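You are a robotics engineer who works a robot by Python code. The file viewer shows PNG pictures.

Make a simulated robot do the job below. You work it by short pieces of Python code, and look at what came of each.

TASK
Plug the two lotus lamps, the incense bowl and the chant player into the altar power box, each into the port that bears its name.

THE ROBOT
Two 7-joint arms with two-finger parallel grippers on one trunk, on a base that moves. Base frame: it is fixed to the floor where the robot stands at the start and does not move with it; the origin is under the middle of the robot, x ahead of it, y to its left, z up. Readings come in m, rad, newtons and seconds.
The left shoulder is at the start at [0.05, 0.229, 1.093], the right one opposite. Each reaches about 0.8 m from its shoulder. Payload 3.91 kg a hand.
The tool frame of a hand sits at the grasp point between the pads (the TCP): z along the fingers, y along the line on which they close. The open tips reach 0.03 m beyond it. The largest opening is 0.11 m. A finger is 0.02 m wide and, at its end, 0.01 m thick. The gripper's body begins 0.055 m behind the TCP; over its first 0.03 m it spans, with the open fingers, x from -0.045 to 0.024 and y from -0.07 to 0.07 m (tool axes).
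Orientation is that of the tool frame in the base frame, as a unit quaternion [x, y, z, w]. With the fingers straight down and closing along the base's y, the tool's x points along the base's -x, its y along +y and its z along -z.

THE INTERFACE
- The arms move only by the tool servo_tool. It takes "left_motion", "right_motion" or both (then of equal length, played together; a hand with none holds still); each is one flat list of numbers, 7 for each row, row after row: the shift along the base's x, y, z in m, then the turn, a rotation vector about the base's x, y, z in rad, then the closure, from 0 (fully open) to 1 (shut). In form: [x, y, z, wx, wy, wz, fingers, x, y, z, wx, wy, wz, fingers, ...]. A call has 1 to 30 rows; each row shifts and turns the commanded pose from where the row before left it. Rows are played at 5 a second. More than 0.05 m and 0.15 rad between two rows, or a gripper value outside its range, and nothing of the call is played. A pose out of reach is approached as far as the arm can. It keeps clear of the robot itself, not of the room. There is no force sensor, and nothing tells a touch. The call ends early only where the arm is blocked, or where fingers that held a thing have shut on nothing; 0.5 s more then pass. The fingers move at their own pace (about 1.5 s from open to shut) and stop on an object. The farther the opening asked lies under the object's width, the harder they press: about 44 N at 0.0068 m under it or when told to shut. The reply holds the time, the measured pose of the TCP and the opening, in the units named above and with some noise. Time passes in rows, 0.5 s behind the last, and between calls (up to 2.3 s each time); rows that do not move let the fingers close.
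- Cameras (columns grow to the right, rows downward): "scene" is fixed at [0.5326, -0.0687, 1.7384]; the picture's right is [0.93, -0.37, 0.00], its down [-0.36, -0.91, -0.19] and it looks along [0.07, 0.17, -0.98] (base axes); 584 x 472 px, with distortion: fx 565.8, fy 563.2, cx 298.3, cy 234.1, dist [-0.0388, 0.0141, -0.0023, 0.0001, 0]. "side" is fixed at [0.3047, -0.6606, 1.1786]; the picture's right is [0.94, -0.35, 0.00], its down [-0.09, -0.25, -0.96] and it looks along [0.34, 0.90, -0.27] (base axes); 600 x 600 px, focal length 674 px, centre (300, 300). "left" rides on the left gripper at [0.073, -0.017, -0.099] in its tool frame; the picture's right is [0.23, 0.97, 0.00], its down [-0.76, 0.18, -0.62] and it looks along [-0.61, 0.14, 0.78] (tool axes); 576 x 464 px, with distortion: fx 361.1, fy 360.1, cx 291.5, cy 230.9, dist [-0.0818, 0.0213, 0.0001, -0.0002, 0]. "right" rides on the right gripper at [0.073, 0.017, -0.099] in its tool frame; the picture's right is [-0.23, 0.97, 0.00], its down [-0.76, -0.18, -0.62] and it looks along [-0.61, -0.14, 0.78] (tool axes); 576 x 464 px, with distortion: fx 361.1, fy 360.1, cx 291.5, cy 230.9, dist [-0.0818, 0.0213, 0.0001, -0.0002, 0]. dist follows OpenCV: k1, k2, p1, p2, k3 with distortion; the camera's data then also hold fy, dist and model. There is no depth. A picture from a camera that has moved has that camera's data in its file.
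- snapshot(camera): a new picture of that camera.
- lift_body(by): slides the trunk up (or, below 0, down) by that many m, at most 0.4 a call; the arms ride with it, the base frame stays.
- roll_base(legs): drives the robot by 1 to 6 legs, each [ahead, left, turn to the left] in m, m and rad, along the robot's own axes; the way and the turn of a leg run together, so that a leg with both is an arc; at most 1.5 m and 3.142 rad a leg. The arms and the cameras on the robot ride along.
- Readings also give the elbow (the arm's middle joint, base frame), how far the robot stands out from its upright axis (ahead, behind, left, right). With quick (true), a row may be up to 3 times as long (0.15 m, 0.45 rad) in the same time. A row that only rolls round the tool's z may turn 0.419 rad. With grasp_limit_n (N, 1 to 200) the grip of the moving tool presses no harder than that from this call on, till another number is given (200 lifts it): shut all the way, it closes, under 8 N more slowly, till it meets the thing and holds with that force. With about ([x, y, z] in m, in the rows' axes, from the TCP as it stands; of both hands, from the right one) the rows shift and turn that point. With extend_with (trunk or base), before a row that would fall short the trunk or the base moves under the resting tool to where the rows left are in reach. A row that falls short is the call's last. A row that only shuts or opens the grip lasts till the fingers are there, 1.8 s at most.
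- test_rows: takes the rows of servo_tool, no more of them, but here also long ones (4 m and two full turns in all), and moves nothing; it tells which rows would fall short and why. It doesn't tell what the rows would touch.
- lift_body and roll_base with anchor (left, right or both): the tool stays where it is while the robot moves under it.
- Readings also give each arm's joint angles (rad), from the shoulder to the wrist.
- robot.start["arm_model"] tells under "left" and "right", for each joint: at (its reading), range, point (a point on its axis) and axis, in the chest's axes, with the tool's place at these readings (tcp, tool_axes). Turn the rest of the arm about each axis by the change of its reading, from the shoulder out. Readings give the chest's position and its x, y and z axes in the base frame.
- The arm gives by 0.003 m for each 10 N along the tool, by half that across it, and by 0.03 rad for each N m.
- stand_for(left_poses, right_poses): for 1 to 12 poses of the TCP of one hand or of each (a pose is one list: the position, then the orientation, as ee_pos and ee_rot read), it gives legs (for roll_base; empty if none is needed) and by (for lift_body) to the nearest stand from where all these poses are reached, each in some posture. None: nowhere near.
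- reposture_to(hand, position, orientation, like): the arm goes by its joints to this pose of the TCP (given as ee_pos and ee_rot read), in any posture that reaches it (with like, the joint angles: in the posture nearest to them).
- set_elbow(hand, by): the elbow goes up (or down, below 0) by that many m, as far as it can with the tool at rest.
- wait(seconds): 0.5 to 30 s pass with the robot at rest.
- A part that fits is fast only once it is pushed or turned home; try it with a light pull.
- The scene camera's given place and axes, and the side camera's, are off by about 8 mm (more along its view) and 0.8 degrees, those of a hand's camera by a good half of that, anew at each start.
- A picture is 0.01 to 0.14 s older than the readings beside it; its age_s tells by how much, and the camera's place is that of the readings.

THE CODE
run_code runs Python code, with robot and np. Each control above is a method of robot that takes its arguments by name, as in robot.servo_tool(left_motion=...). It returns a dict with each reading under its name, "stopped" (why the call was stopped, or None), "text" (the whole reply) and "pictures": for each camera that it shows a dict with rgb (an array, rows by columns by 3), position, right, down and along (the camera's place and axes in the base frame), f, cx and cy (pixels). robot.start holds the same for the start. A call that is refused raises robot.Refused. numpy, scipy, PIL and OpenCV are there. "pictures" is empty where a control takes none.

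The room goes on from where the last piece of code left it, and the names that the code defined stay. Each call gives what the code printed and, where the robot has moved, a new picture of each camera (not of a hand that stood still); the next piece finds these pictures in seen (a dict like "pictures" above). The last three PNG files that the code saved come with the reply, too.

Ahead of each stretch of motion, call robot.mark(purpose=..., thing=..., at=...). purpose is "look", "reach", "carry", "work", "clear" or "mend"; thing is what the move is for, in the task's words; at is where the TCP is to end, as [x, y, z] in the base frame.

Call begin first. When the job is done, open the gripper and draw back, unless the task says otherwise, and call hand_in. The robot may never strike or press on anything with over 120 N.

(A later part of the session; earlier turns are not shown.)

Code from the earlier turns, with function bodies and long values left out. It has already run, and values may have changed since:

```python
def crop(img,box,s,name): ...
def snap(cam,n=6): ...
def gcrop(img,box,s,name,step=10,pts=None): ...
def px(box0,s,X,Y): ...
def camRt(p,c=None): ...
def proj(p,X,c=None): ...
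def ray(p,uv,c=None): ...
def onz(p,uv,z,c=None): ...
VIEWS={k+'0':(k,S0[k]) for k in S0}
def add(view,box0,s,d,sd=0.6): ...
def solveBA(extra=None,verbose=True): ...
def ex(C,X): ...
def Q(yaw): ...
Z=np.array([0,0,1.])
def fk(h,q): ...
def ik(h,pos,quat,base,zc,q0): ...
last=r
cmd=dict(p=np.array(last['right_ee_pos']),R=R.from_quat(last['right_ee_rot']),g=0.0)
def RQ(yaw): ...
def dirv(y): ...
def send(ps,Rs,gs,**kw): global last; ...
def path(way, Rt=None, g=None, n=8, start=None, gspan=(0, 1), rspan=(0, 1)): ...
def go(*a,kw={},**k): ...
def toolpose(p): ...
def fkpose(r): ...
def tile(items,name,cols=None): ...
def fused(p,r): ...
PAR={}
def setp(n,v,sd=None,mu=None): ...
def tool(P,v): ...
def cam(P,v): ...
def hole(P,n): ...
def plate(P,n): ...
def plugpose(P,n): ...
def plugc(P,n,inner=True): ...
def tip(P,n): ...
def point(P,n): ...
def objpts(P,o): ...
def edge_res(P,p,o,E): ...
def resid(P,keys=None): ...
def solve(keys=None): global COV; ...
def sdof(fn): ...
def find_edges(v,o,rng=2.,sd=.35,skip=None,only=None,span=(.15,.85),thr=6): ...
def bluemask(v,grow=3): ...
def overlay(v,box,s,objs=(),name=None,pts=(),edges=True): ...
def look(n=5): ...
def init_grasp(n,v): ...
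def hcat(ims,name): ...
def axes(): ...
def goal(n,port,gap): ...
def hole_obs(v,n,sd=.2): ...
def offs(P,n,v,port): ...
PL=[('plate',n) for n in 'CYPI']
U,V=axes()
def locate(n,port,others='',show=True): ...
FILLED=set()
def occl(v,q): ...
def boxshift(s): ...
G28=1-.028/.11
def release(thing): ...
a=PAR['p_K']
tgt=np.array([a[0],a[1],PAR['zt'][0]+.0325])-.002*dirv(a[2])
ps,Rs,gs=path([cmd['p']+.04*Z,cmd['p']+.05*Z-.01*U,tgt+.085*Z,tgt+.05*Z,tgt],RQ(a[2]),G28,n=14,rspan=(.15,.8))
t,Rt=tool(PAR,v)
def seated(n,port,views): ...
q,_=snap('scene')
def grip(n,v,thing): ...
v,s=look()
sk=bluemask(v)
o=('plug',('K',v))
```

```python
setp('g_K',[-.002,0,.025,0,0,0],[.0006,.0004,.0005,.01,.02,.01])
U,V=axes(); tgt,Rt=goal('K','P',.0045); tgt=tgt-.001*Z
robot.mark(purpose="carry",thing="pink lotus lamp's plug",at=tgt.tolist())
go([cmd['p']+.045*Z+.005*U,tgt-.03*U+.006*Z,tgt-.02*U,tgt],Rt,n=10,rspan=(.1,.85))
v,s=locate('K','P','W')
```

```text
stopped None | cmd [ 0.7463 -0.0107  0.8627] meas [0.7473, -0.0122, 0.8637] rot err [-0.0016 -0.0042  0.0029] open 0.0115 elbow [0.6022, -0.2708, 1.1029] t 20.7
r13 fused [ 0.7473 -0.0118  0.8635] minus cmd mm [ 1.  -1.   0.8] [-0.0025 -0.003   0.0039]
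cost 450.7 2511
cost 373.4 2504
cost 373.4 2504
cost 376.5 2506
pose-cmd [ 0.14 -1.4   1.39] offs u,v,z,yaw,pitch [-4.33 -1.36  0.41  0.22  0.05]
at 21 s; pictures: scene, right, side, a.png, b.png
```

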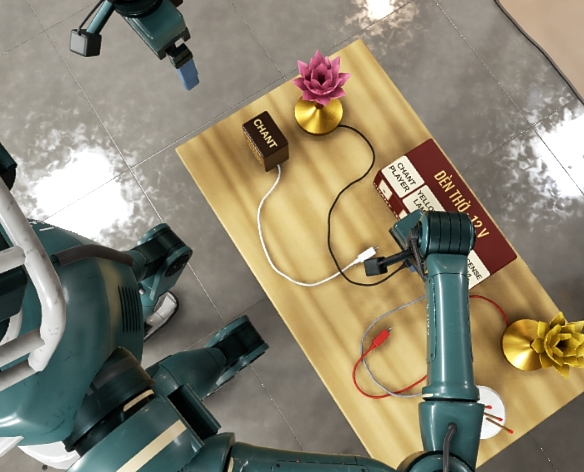

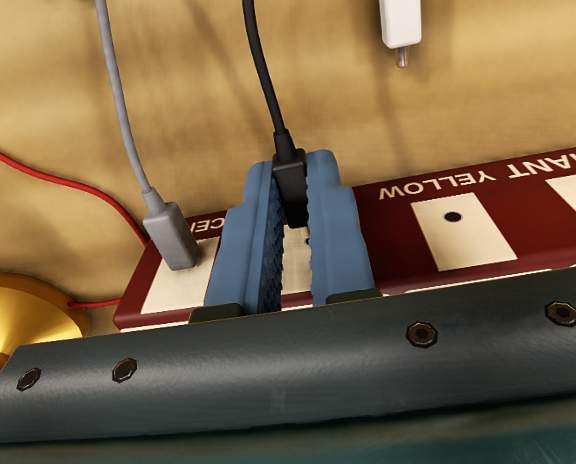

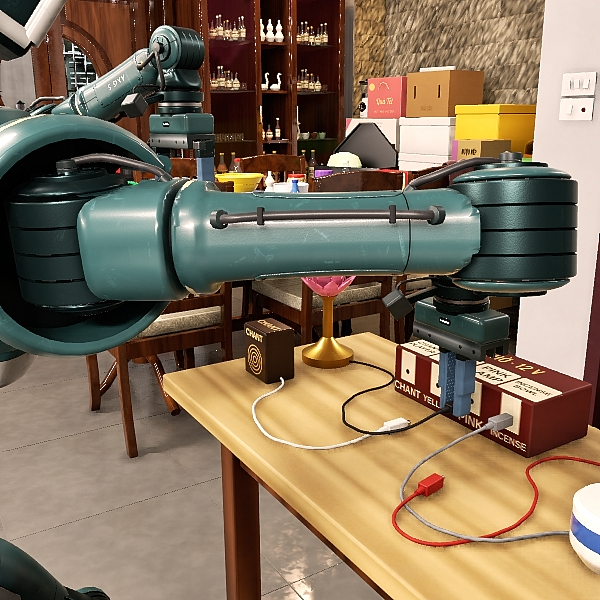

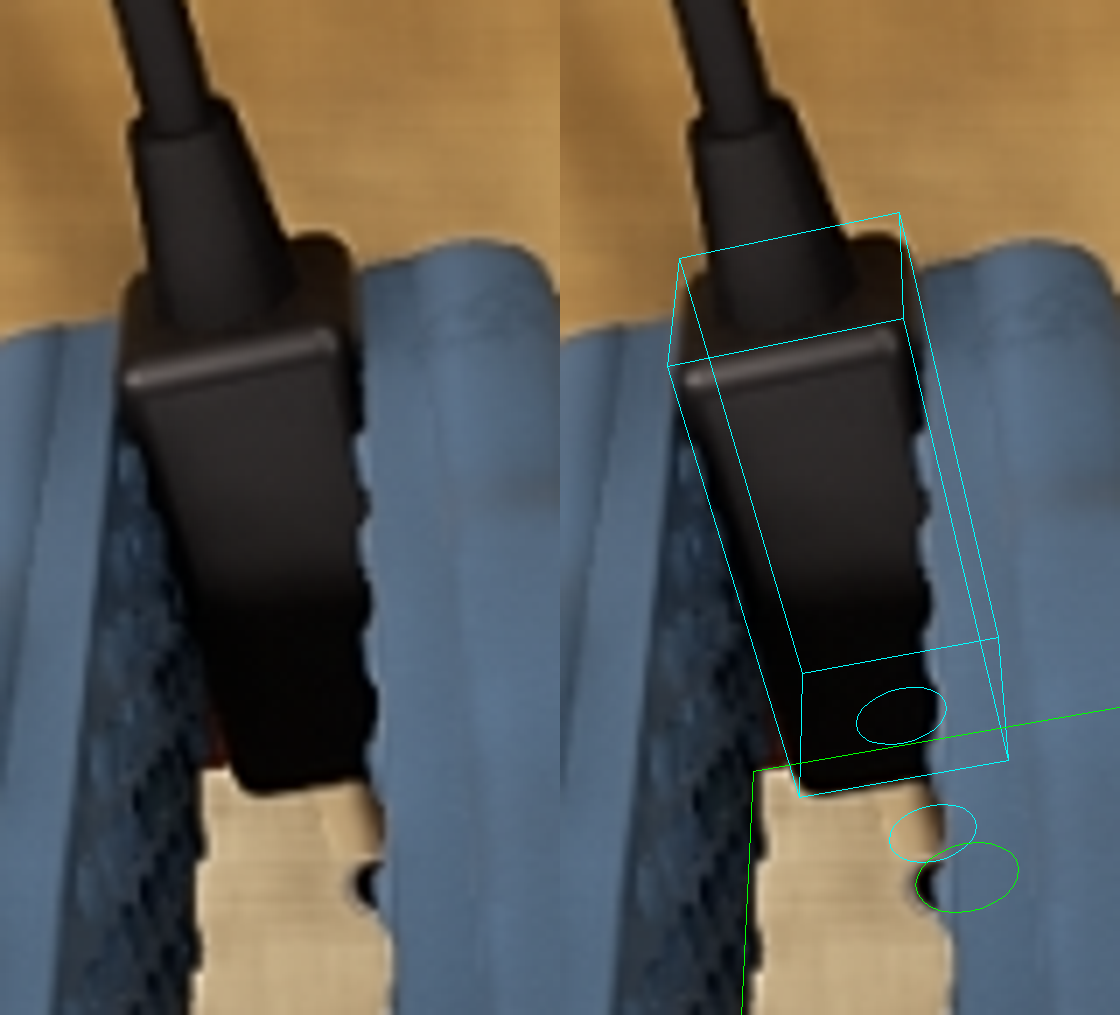

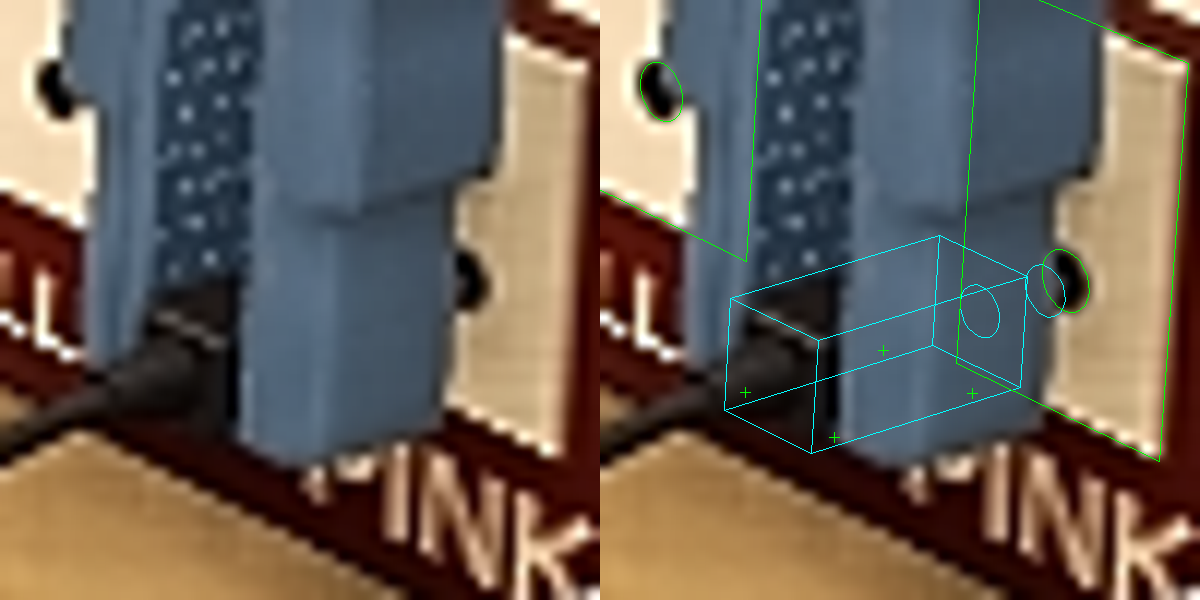

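```python
seated('G','I',[v,'s11','c11'])
hcat([overlay(v,(130,175,220,290),7),overlay(v,(130,175,220,290),7,[('plug','Gin')]+PL)],'c.png')
p0=cmd['p']+.0014*V
robot.mark(purpose="work",thing="pink lotus lamp's plug",at=(p0+.0125*U).tolist())
send([p0+d*U for d in (.0015,.0035,.006,.0087)],[cmd['R']]*4,[1.]*4)
v,s=locate('K','P','W'); boxshift(s)
```

```text
cost 390.7 2558
cost 394.0 2558
G centre from hole [-15.1206  -0.0511   0.0893   0.3168   1.2714] [0.1588 0.1198 0.1802 0.6533 0.9811]
stopped None | cmd [ 0.7546 -0.0077  0.8627] meas [0.7517, -0.0098, 0.8642] rot err [-0.0062  0.0014  0.0029] open 0.0115 elbow [0.6051, -0.2655, 1.1039] t 22.0
r14 fused [ 0.7529 -0.0098  0.8643] minus cmd mm [-1.6 -2.1  1.6] [-0.0058  0.0014  0.0027]
cost 412.8 2675
cost 414.4 2678
cost 414.4 2678
cost 418.5 2680
pose-cmd [-2.01 -1.28  1.62] offs u,v,z,yaw,pitch [ 2.11  0.07  0.54  0.17 -0.18]
box shift px [0.06 0.05] 0.997
at 22 s; pictures: scene, right, side, c.png, a.png, b.png
```

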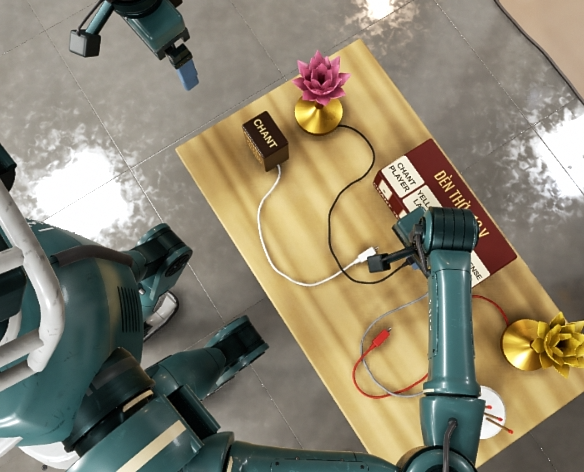

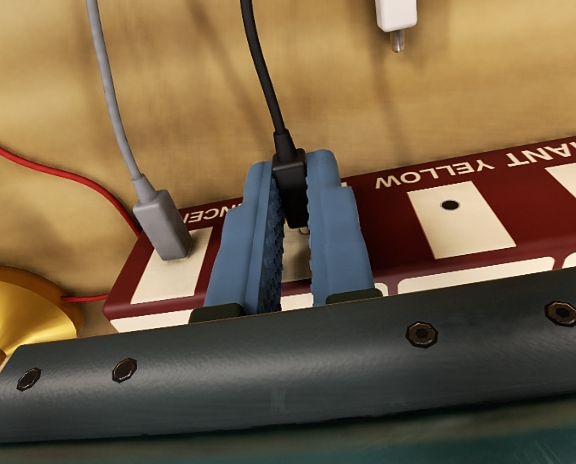

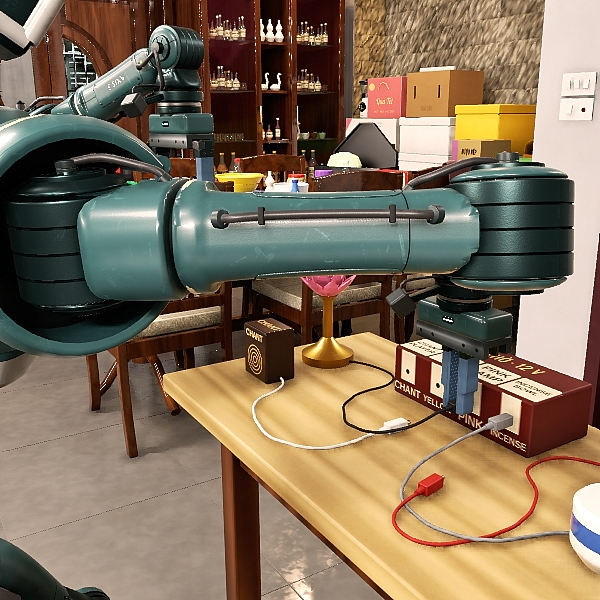

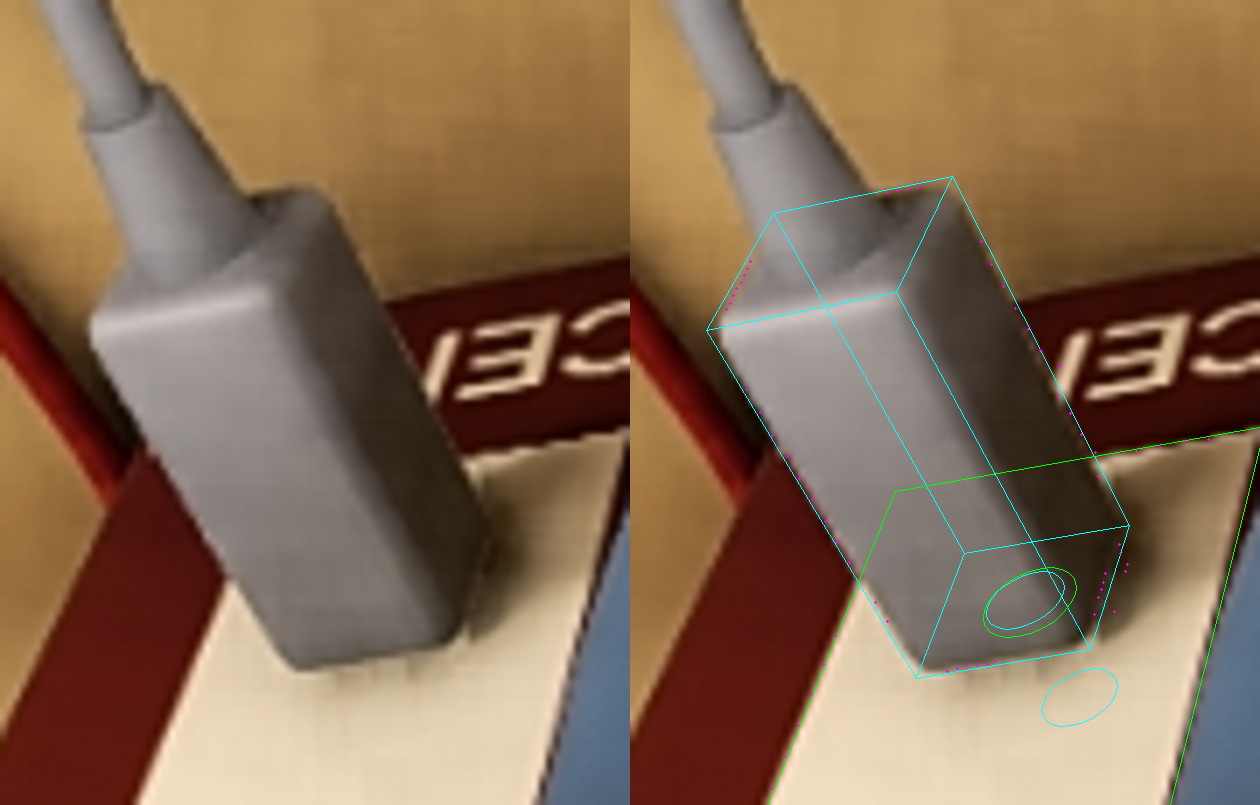

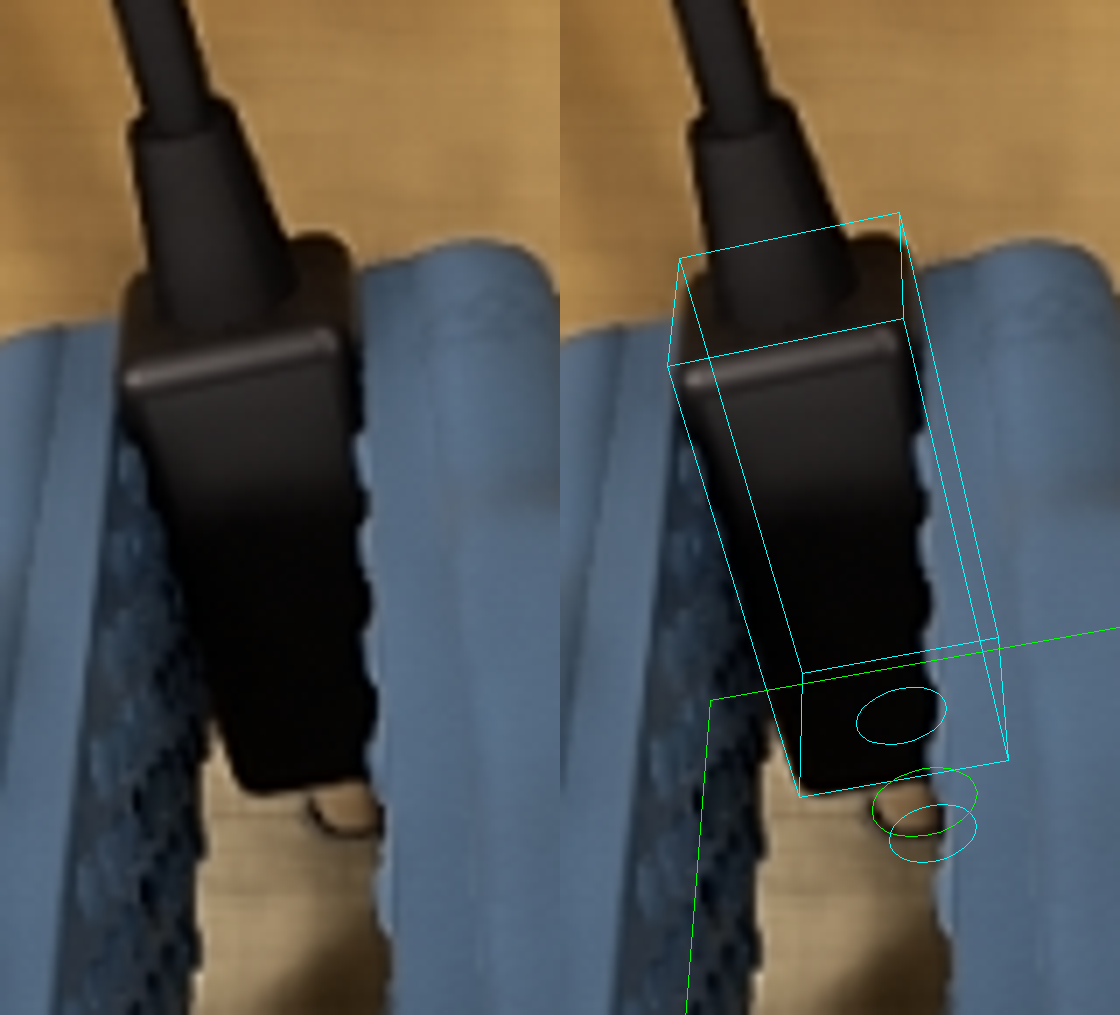

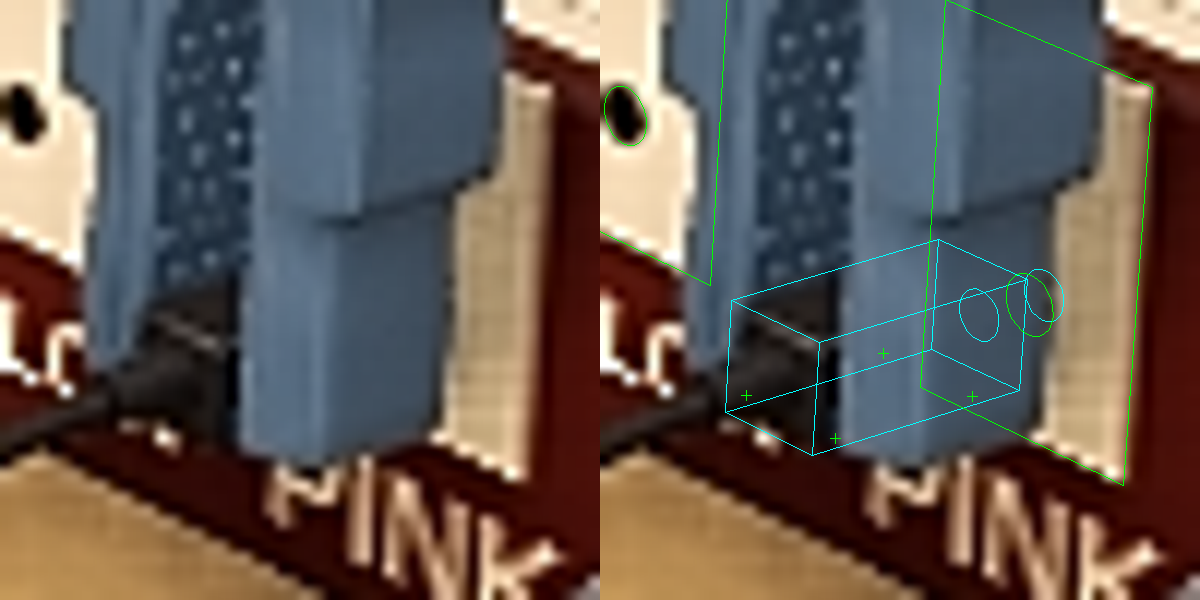

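```python
p0=cmd['p'].copy(); D=.013*U-.0008*Z
send([p0+f*D for f in (.2,.45,.7,.9,1)],[cmd['R']]*5,[1.]*5)
v,s=locate('K','P','',show=False); boxshift(s); print(last['chest axes'][2])
overlay(v,(255,115,335,260),5,[('plug',('K',v))]+PL,'a.png');
```

```text
stopped None | cmd [ 0.7673 -0.0051  0.8619] meas [0.7589, -0.0096, 0.8646] rot err [-0.0073  0.0133  0.0049] open 0.0115 elbow [0.61, -0.2587, 1.1043] t 23.1
r15 fused [ 0.759  -0.0086  0.8644] minus cmd mm [-8.3 -3.5  2.5] [-0.0085  0.0147  0.0034]
cost 433.0 2782
cost 432.8 2784
cost 432.8 2784
cost 437.7 2786
pose-cmd [-8.71 -1.26  2.6 ] offs u,v,z,yaw,pitch [ 8.08  0.11  0.39  0.23 -0.92]
box shift px [0.04 0.05] 0.996
[-0.0026, -0.0005, 1.0]
at 23 s; pictures: scene, right, side, a.png
```

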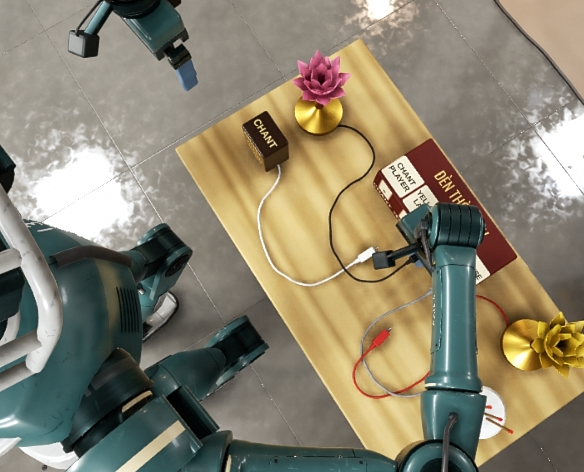

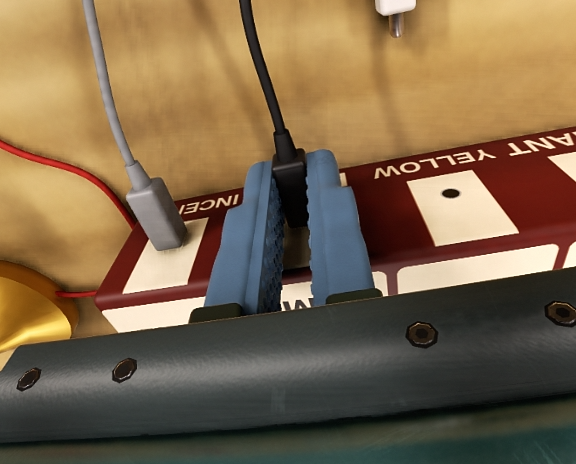

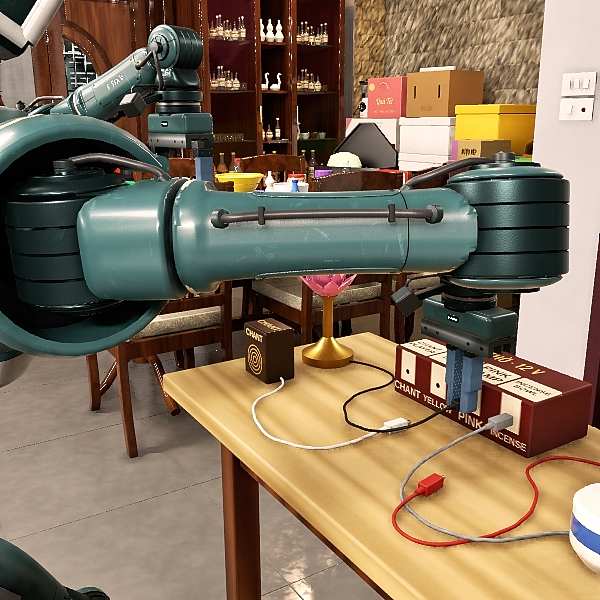

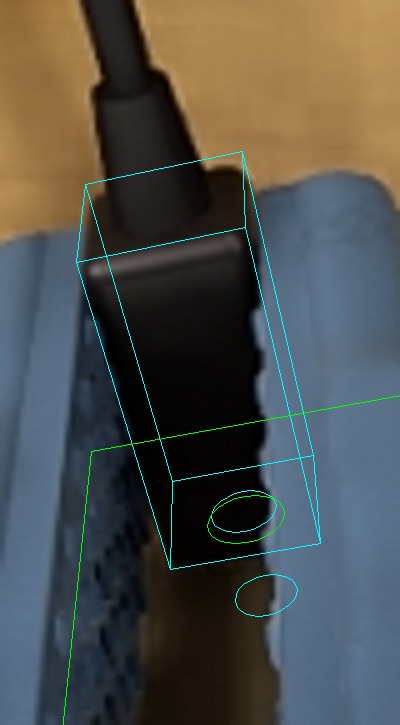

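```python
tgt=cmd['p']-.0112*U+.0011*Z
robot.mark(purpose="work",thing="pink lotus lamp's plug",at=tgt.tolist())
go([tgt],n=3)
v,s=locate('K','P','',show=False); boxshift(s); print(last['chest axes'][2])
q,_=snap('scene'); VIEWS['c16']=('scene',q)
def fingerpts(n,op):
    t,Rm=plugpose(PAR,n); return [t+Rm@np.array([-.002+a*.01,b*(op/2+c_),-.004]) for a in(-1,1) for b in(-1,1) for c_ in(0,.01)]
hcat([overlay('c16',(325,225,395,295),9,[('plug','W')],pts=fingerpts('W',.028)),overlay(s,(355,390,425,460),9,[('plug','W')],pts=fingerpts('W',.028))],'a.png')
overlay('r13',(350,0,450,90),7,[('plug','W')],'b.png');
```

```text
stopped None | cmd [ 0.7563 -0.0073  0.863 ] meas [0.7578, -0.0073, 0.8627] rot err [-0.0028 -0.0123 -0.0011] open 0.0115 elbow [0.6078, -0.2631, 1.1058] t 24.1
r16 fused [ 0.7585 -0.0084  0.8631] minus cmd mm [ 2.1 -1.1  0.1] [-0.0013 -0.0114 -0.0002]
cost 456.2 2890
cost 456.2 2890
cost 456.2 2890
cost 461.0 2892
pose-cmd [ 1.75 -1.24  1.03] offs u,v,z,yaw,pitch [8.   0.11 0.59 0.09 0.58]
box shift px [0.06 0.04] 0.997
[0.0006, 0.0, 1.0]
at 24 s; pictures: scene, side, a.png, b.png
```

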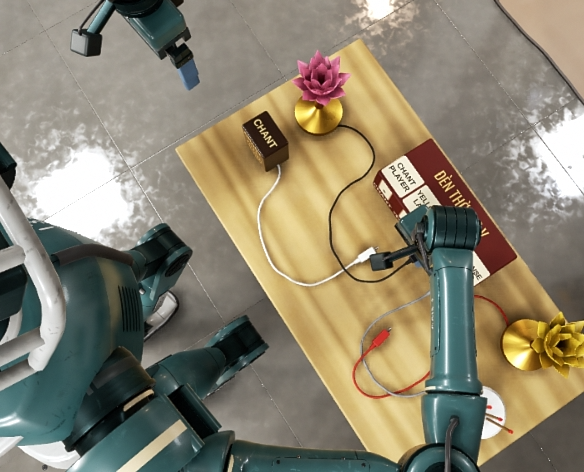

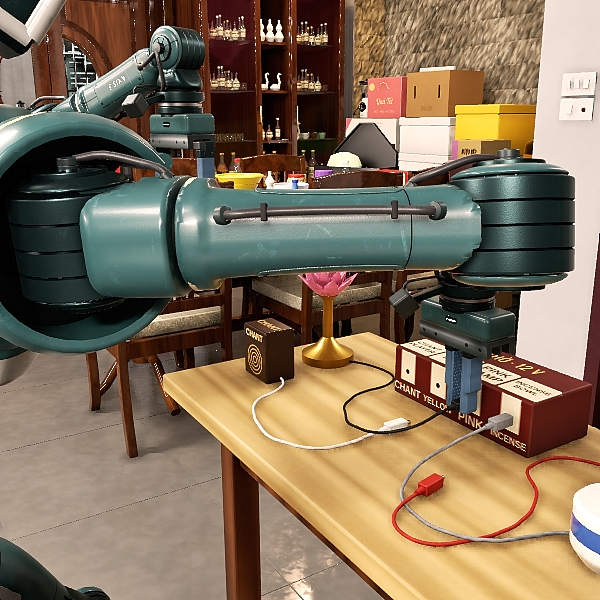

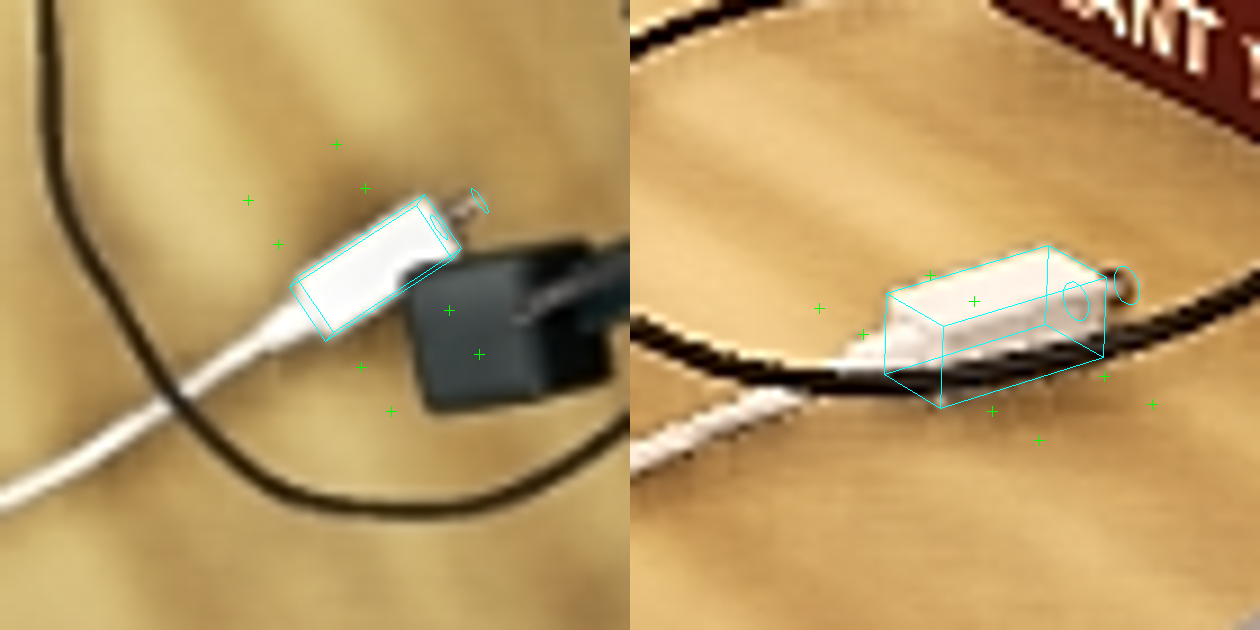

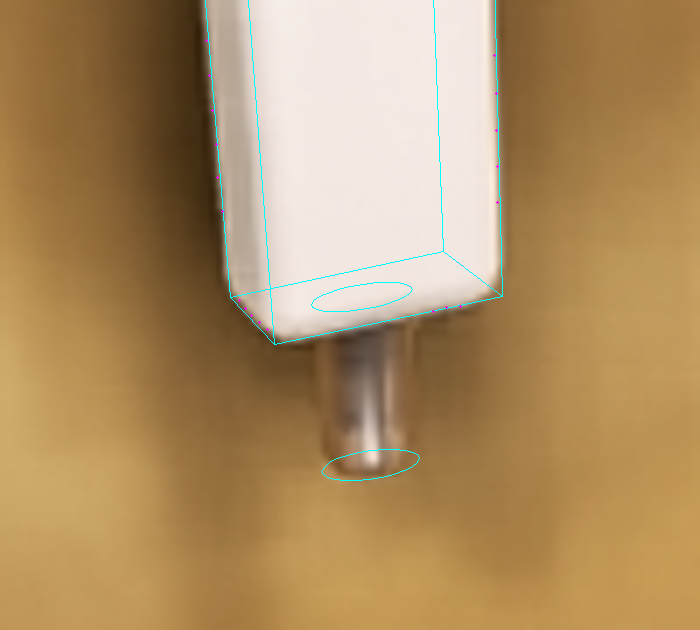

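```python
FILLED.add('P')
release("pink lotus lamp's plug")
cmd['p']=tool(PAR,v)[0].copy()
a=PAR['p_W']; tgt=np.array([a[0],a[1],PAR['zt'][0]+.0335])-.002*dirv(a[2])-.0008*V
robot.mark(purpose="reach",thing="chant player's plug",at=tgt.tolist())
ps,Rs,gs=path([cmd['p']+.035*Z,cmd['p']+.045*Z-.005*U,tgt+.075*Z,tgt+.05*Z,tgt],RQ(a[2]),G28,n=11,rspan=(.15,.8))
print(np.array(ps).round(3))
send(ps,Rs,gs)
v,s=look(); sk=bluemask(v)
for rng in (5,3,2):
    find_edges(v,('plug','W'),rng,.4,sk); solve(['t_'+v])
t,Rt=tool(PAR,v); print(PAR['t_'+v].round(4),t,Rt.T@(plugpose(PAR,'W')[0]-t))
overlay(v,(225,115,365,260),6,[('plug','W')],'a.png');
```

```text
stopped None | cmd [ 0.7581 -0.0069  0.863 ] meas [0.7551, -0.0079, 0.863] rot err [ 0.0046 -0.0056  0.0009] open 0.0276 elbow [0.6084, -0.2643, 1.107] t 24.8
[[ 0.758 -0.008  0.871]
 [ 0.757 -0.008  0.881]
 [ 0.75  -0.005  0.893]
 [ 0.736  0.001  0.9  ]
 [ 0.72   0.009  0.899]
 [ 0.705  0.017  0.893]
 [ 0.694  0.023  0.88 ]
 [ 0.688  0.026  0.865]
 [ 0.687  0.026  0.85 ]
 [ 0.687  0.027  0.84 ]
 [ 0.687  0.027  0.833]]
stopped None | cmd [0.6867 0.0266 0.833 ] meas [0.6869, 0.0258, 0.8324] rot err [ 0.0044 -0.0036  0.0013] open 0.0276 elbow [0.6127, -0.2556, 1.0983] t 27.5
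r17 fused [0.6876 0.0251 0.8321] minus cmd mm [ 0.9 -1.6 -0.9] [ 0.0032 -0.0029  0.0018]
cost 484.0 2944
cost 481.1 2944
cost 473.8 2943
[ 0.0006  0.0001 -0.0004 -0.0002 -0.0001 -0.    ] [0.68819475 0.0251979  0.83168154] [-0.00071585  0.00241622  0.02607453]
at 27 s; pictures: scene, right, side, a.png
```

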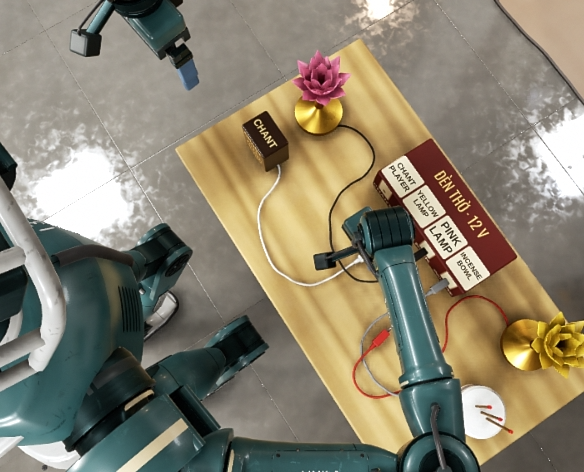

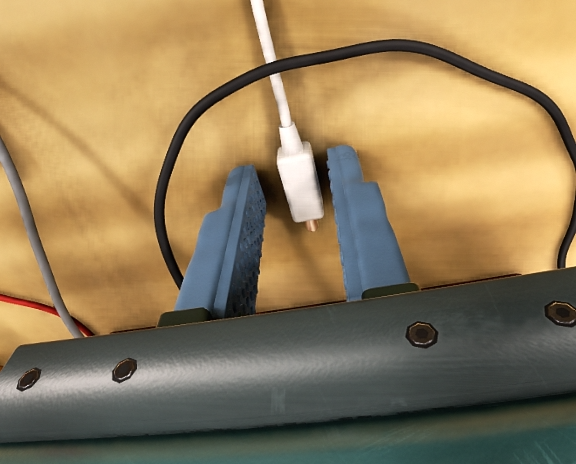

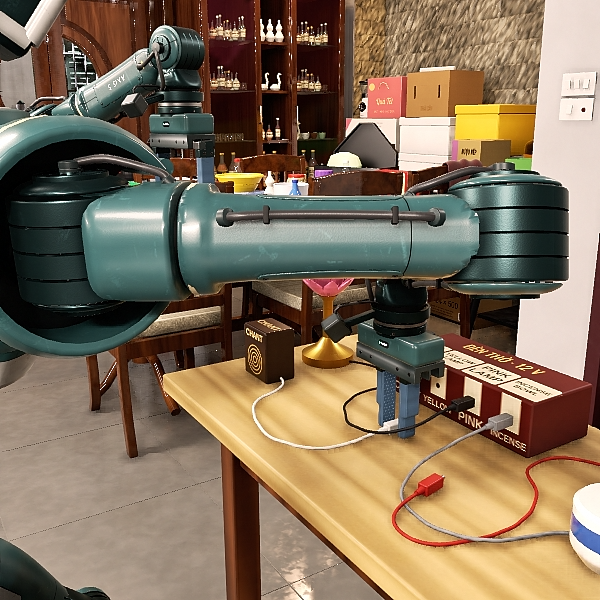

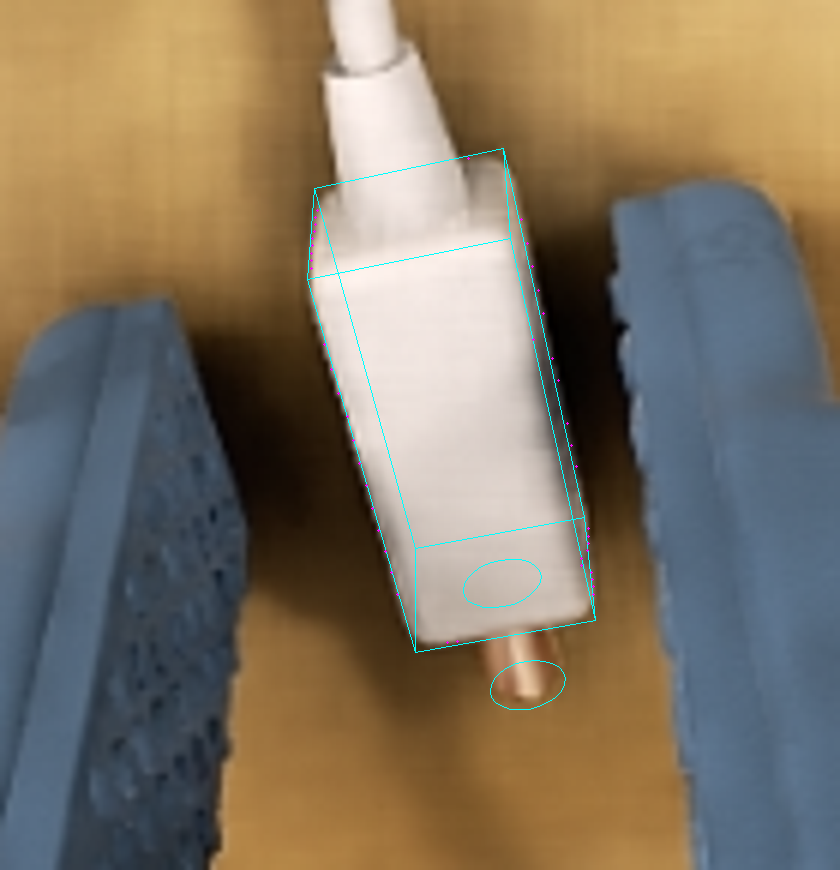

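```python
grip('W',v,"chant player's plug")
v,s=look()
init_grasp('W',v); o=('plug',('W',v))
hcat([overlay(v,(255,115,335,260),7),overlay(v,(255,115,335,260),7,[o])],'a.png')
c=proj(cam(PAR,s),plugpose(PAR,('W',v))[0]).astype(int); b=(c[0]-22,c[1]-28,c[0]+28,c[1]+22)
hcat([overlay(s,b,12),overlay(s,b,12,[o],pts=[point(PAR,('f',v,.0115,a,b_)) for a in(1,-1) for b_ in (1,-1)])],'b.png')
```

```text
stopped None | cmd [0.6865 0.0274 0.8312] meas [0.6849, 0.0273, 0.832] rot err [ 0.0044 -0.0036  0.0013] open 0.0117 elbow [0.6123, -0.2565, 1.0994] t 28.2
r18 fused [0.686  0.0269 0.8316] minus cmd mm [-0.6 -0.5  0.4] [ 0.0031 -0.0031  0.0015]
grasp prior [-0.0026  0.0003  0.026 ] [-0.0024  0.0037 -0.0015]
at 28 s; pictures: scene, right, side, a.png, b.png
```

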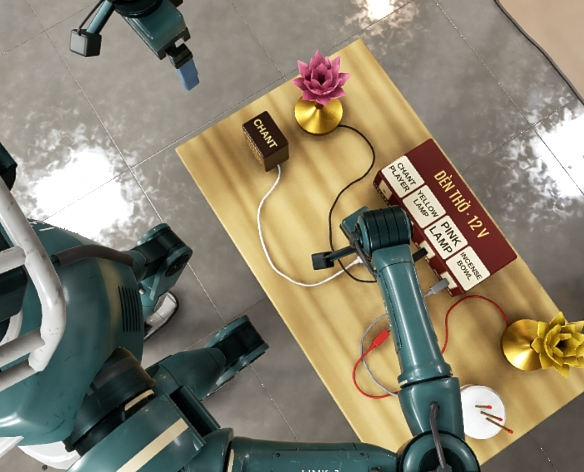

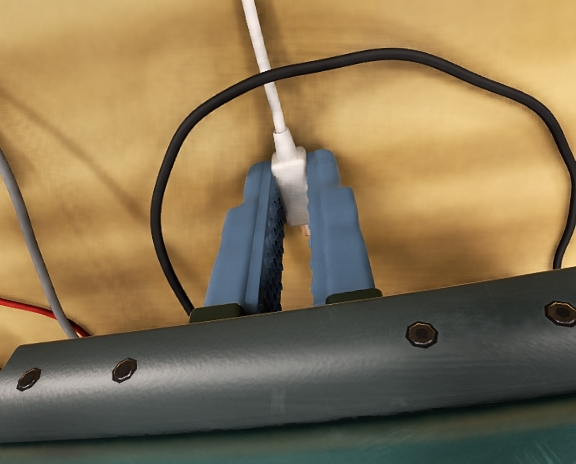

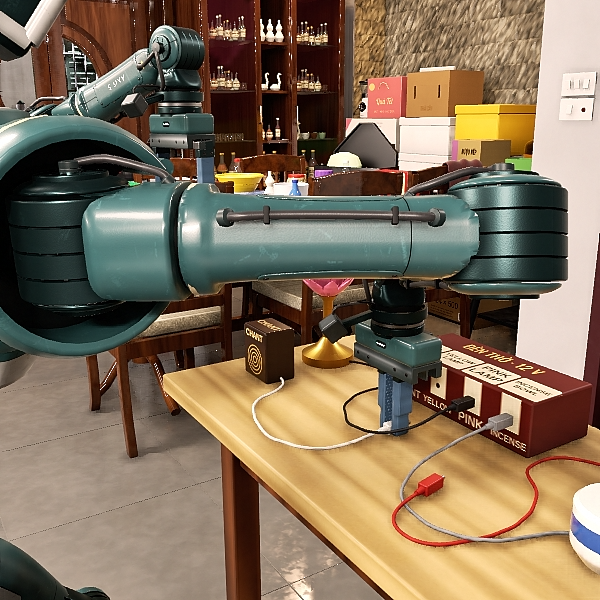

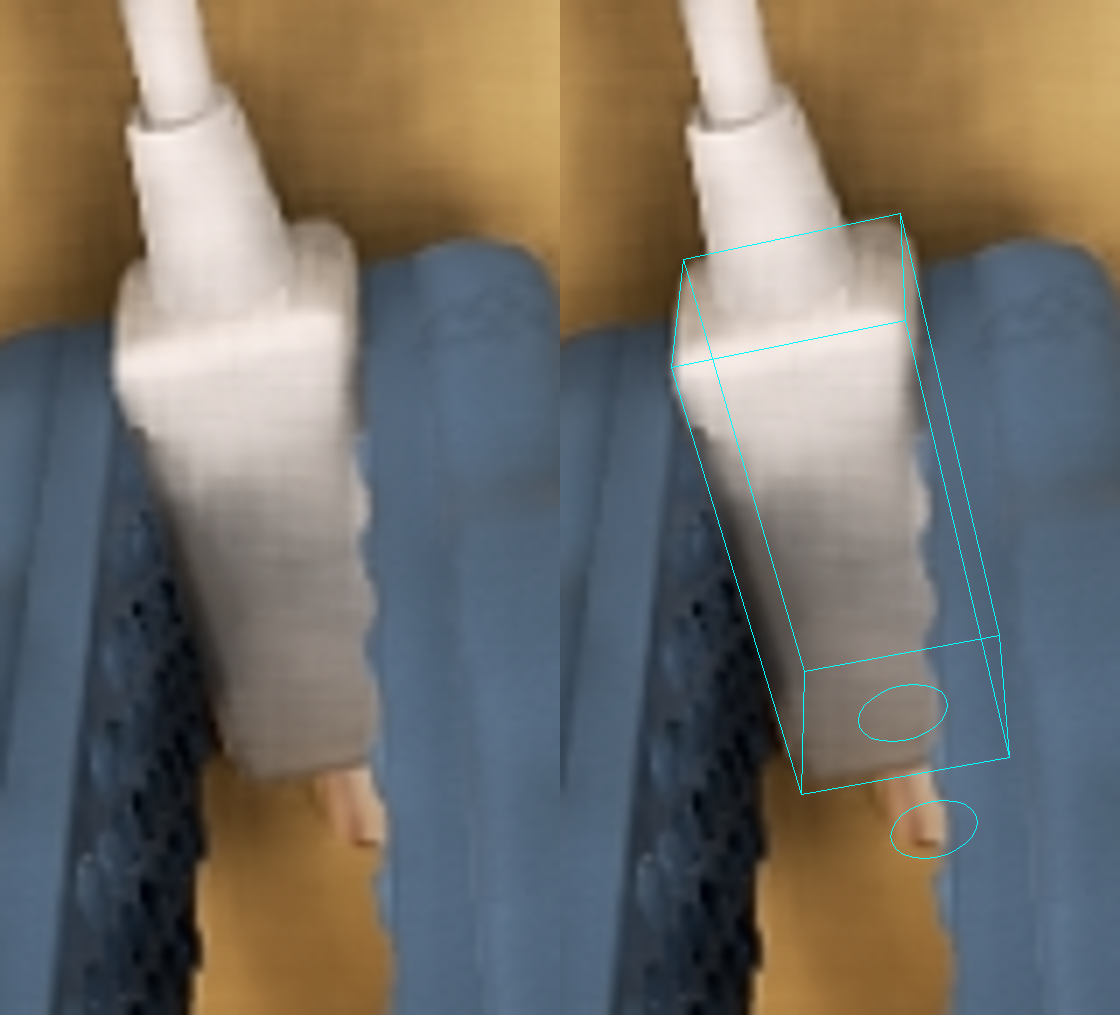

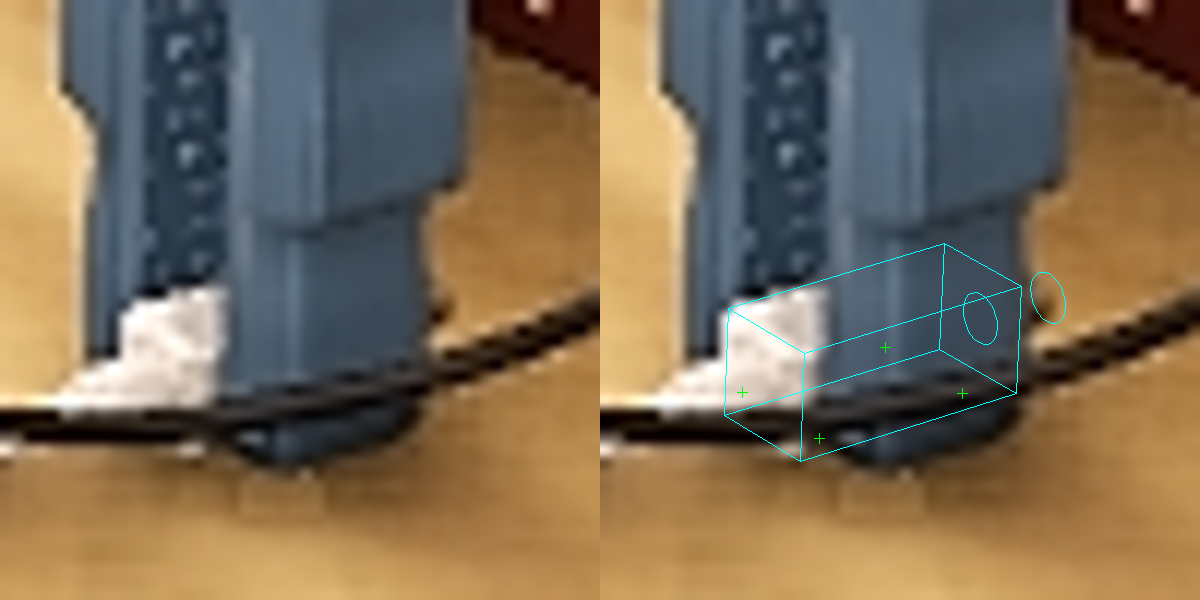

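```python
print('pink lamp',onz(cam(PAR,'scene0'),(318.5,111),.812).round(3),'flower near edge',onz(cam(PAR,'scene0'),(325,105),.94).round(3))
setp('g_W',[-.0018,0,.026,0,0.003,0],[.0006,.0004,.0005,.01,.02,.01])
U,V=axes(); tgt,Rt=goal('W','C',.0045); tgt=tgt-.001*Z
robot.mark(purpose="carry",thing="chant player's plug",at=tgt.tolist())
go([cmd['p']+.025*Z+.012*U,tgt-.025*U-.002*Z,tgt-.018*U,tgt],Rt,n=9,rspan=(.1,.85))
v,s=locate('W','C','')
overlay(v,(60,100,400,330),4,PL,'c.png');
```

```text
pink lamp [0.709 0.295 0.812] flower near edge [0.697 0.251 0.94 ]
stopped None | cmd [0.7229 0.107  0.8637] meas [0.721, 0.1068, 0.8643] rot err [ 0.0044 -0.0036  0.0009] open 0.0117 elbow [0.6334, -0.1763, 1.1026] t 30.4
r19 fused [0.7214 0.1071 0.8635] minus cmd mm [-1.5  0.1 -0.2] [ 0.0031 -0.0032  0.0015]
cost 484.6 3047
cost 485.1 3054
cost 485.2 3054
cost 486.0 3056
pose-cmd [-2.35  1.24  0.63] offs u,v,z,yaw,pitch [-6.77  1.35 -0.29  0.1   0.01]
at 30 s; pictures: scene, right, side, a.png, b.png, c.png
```

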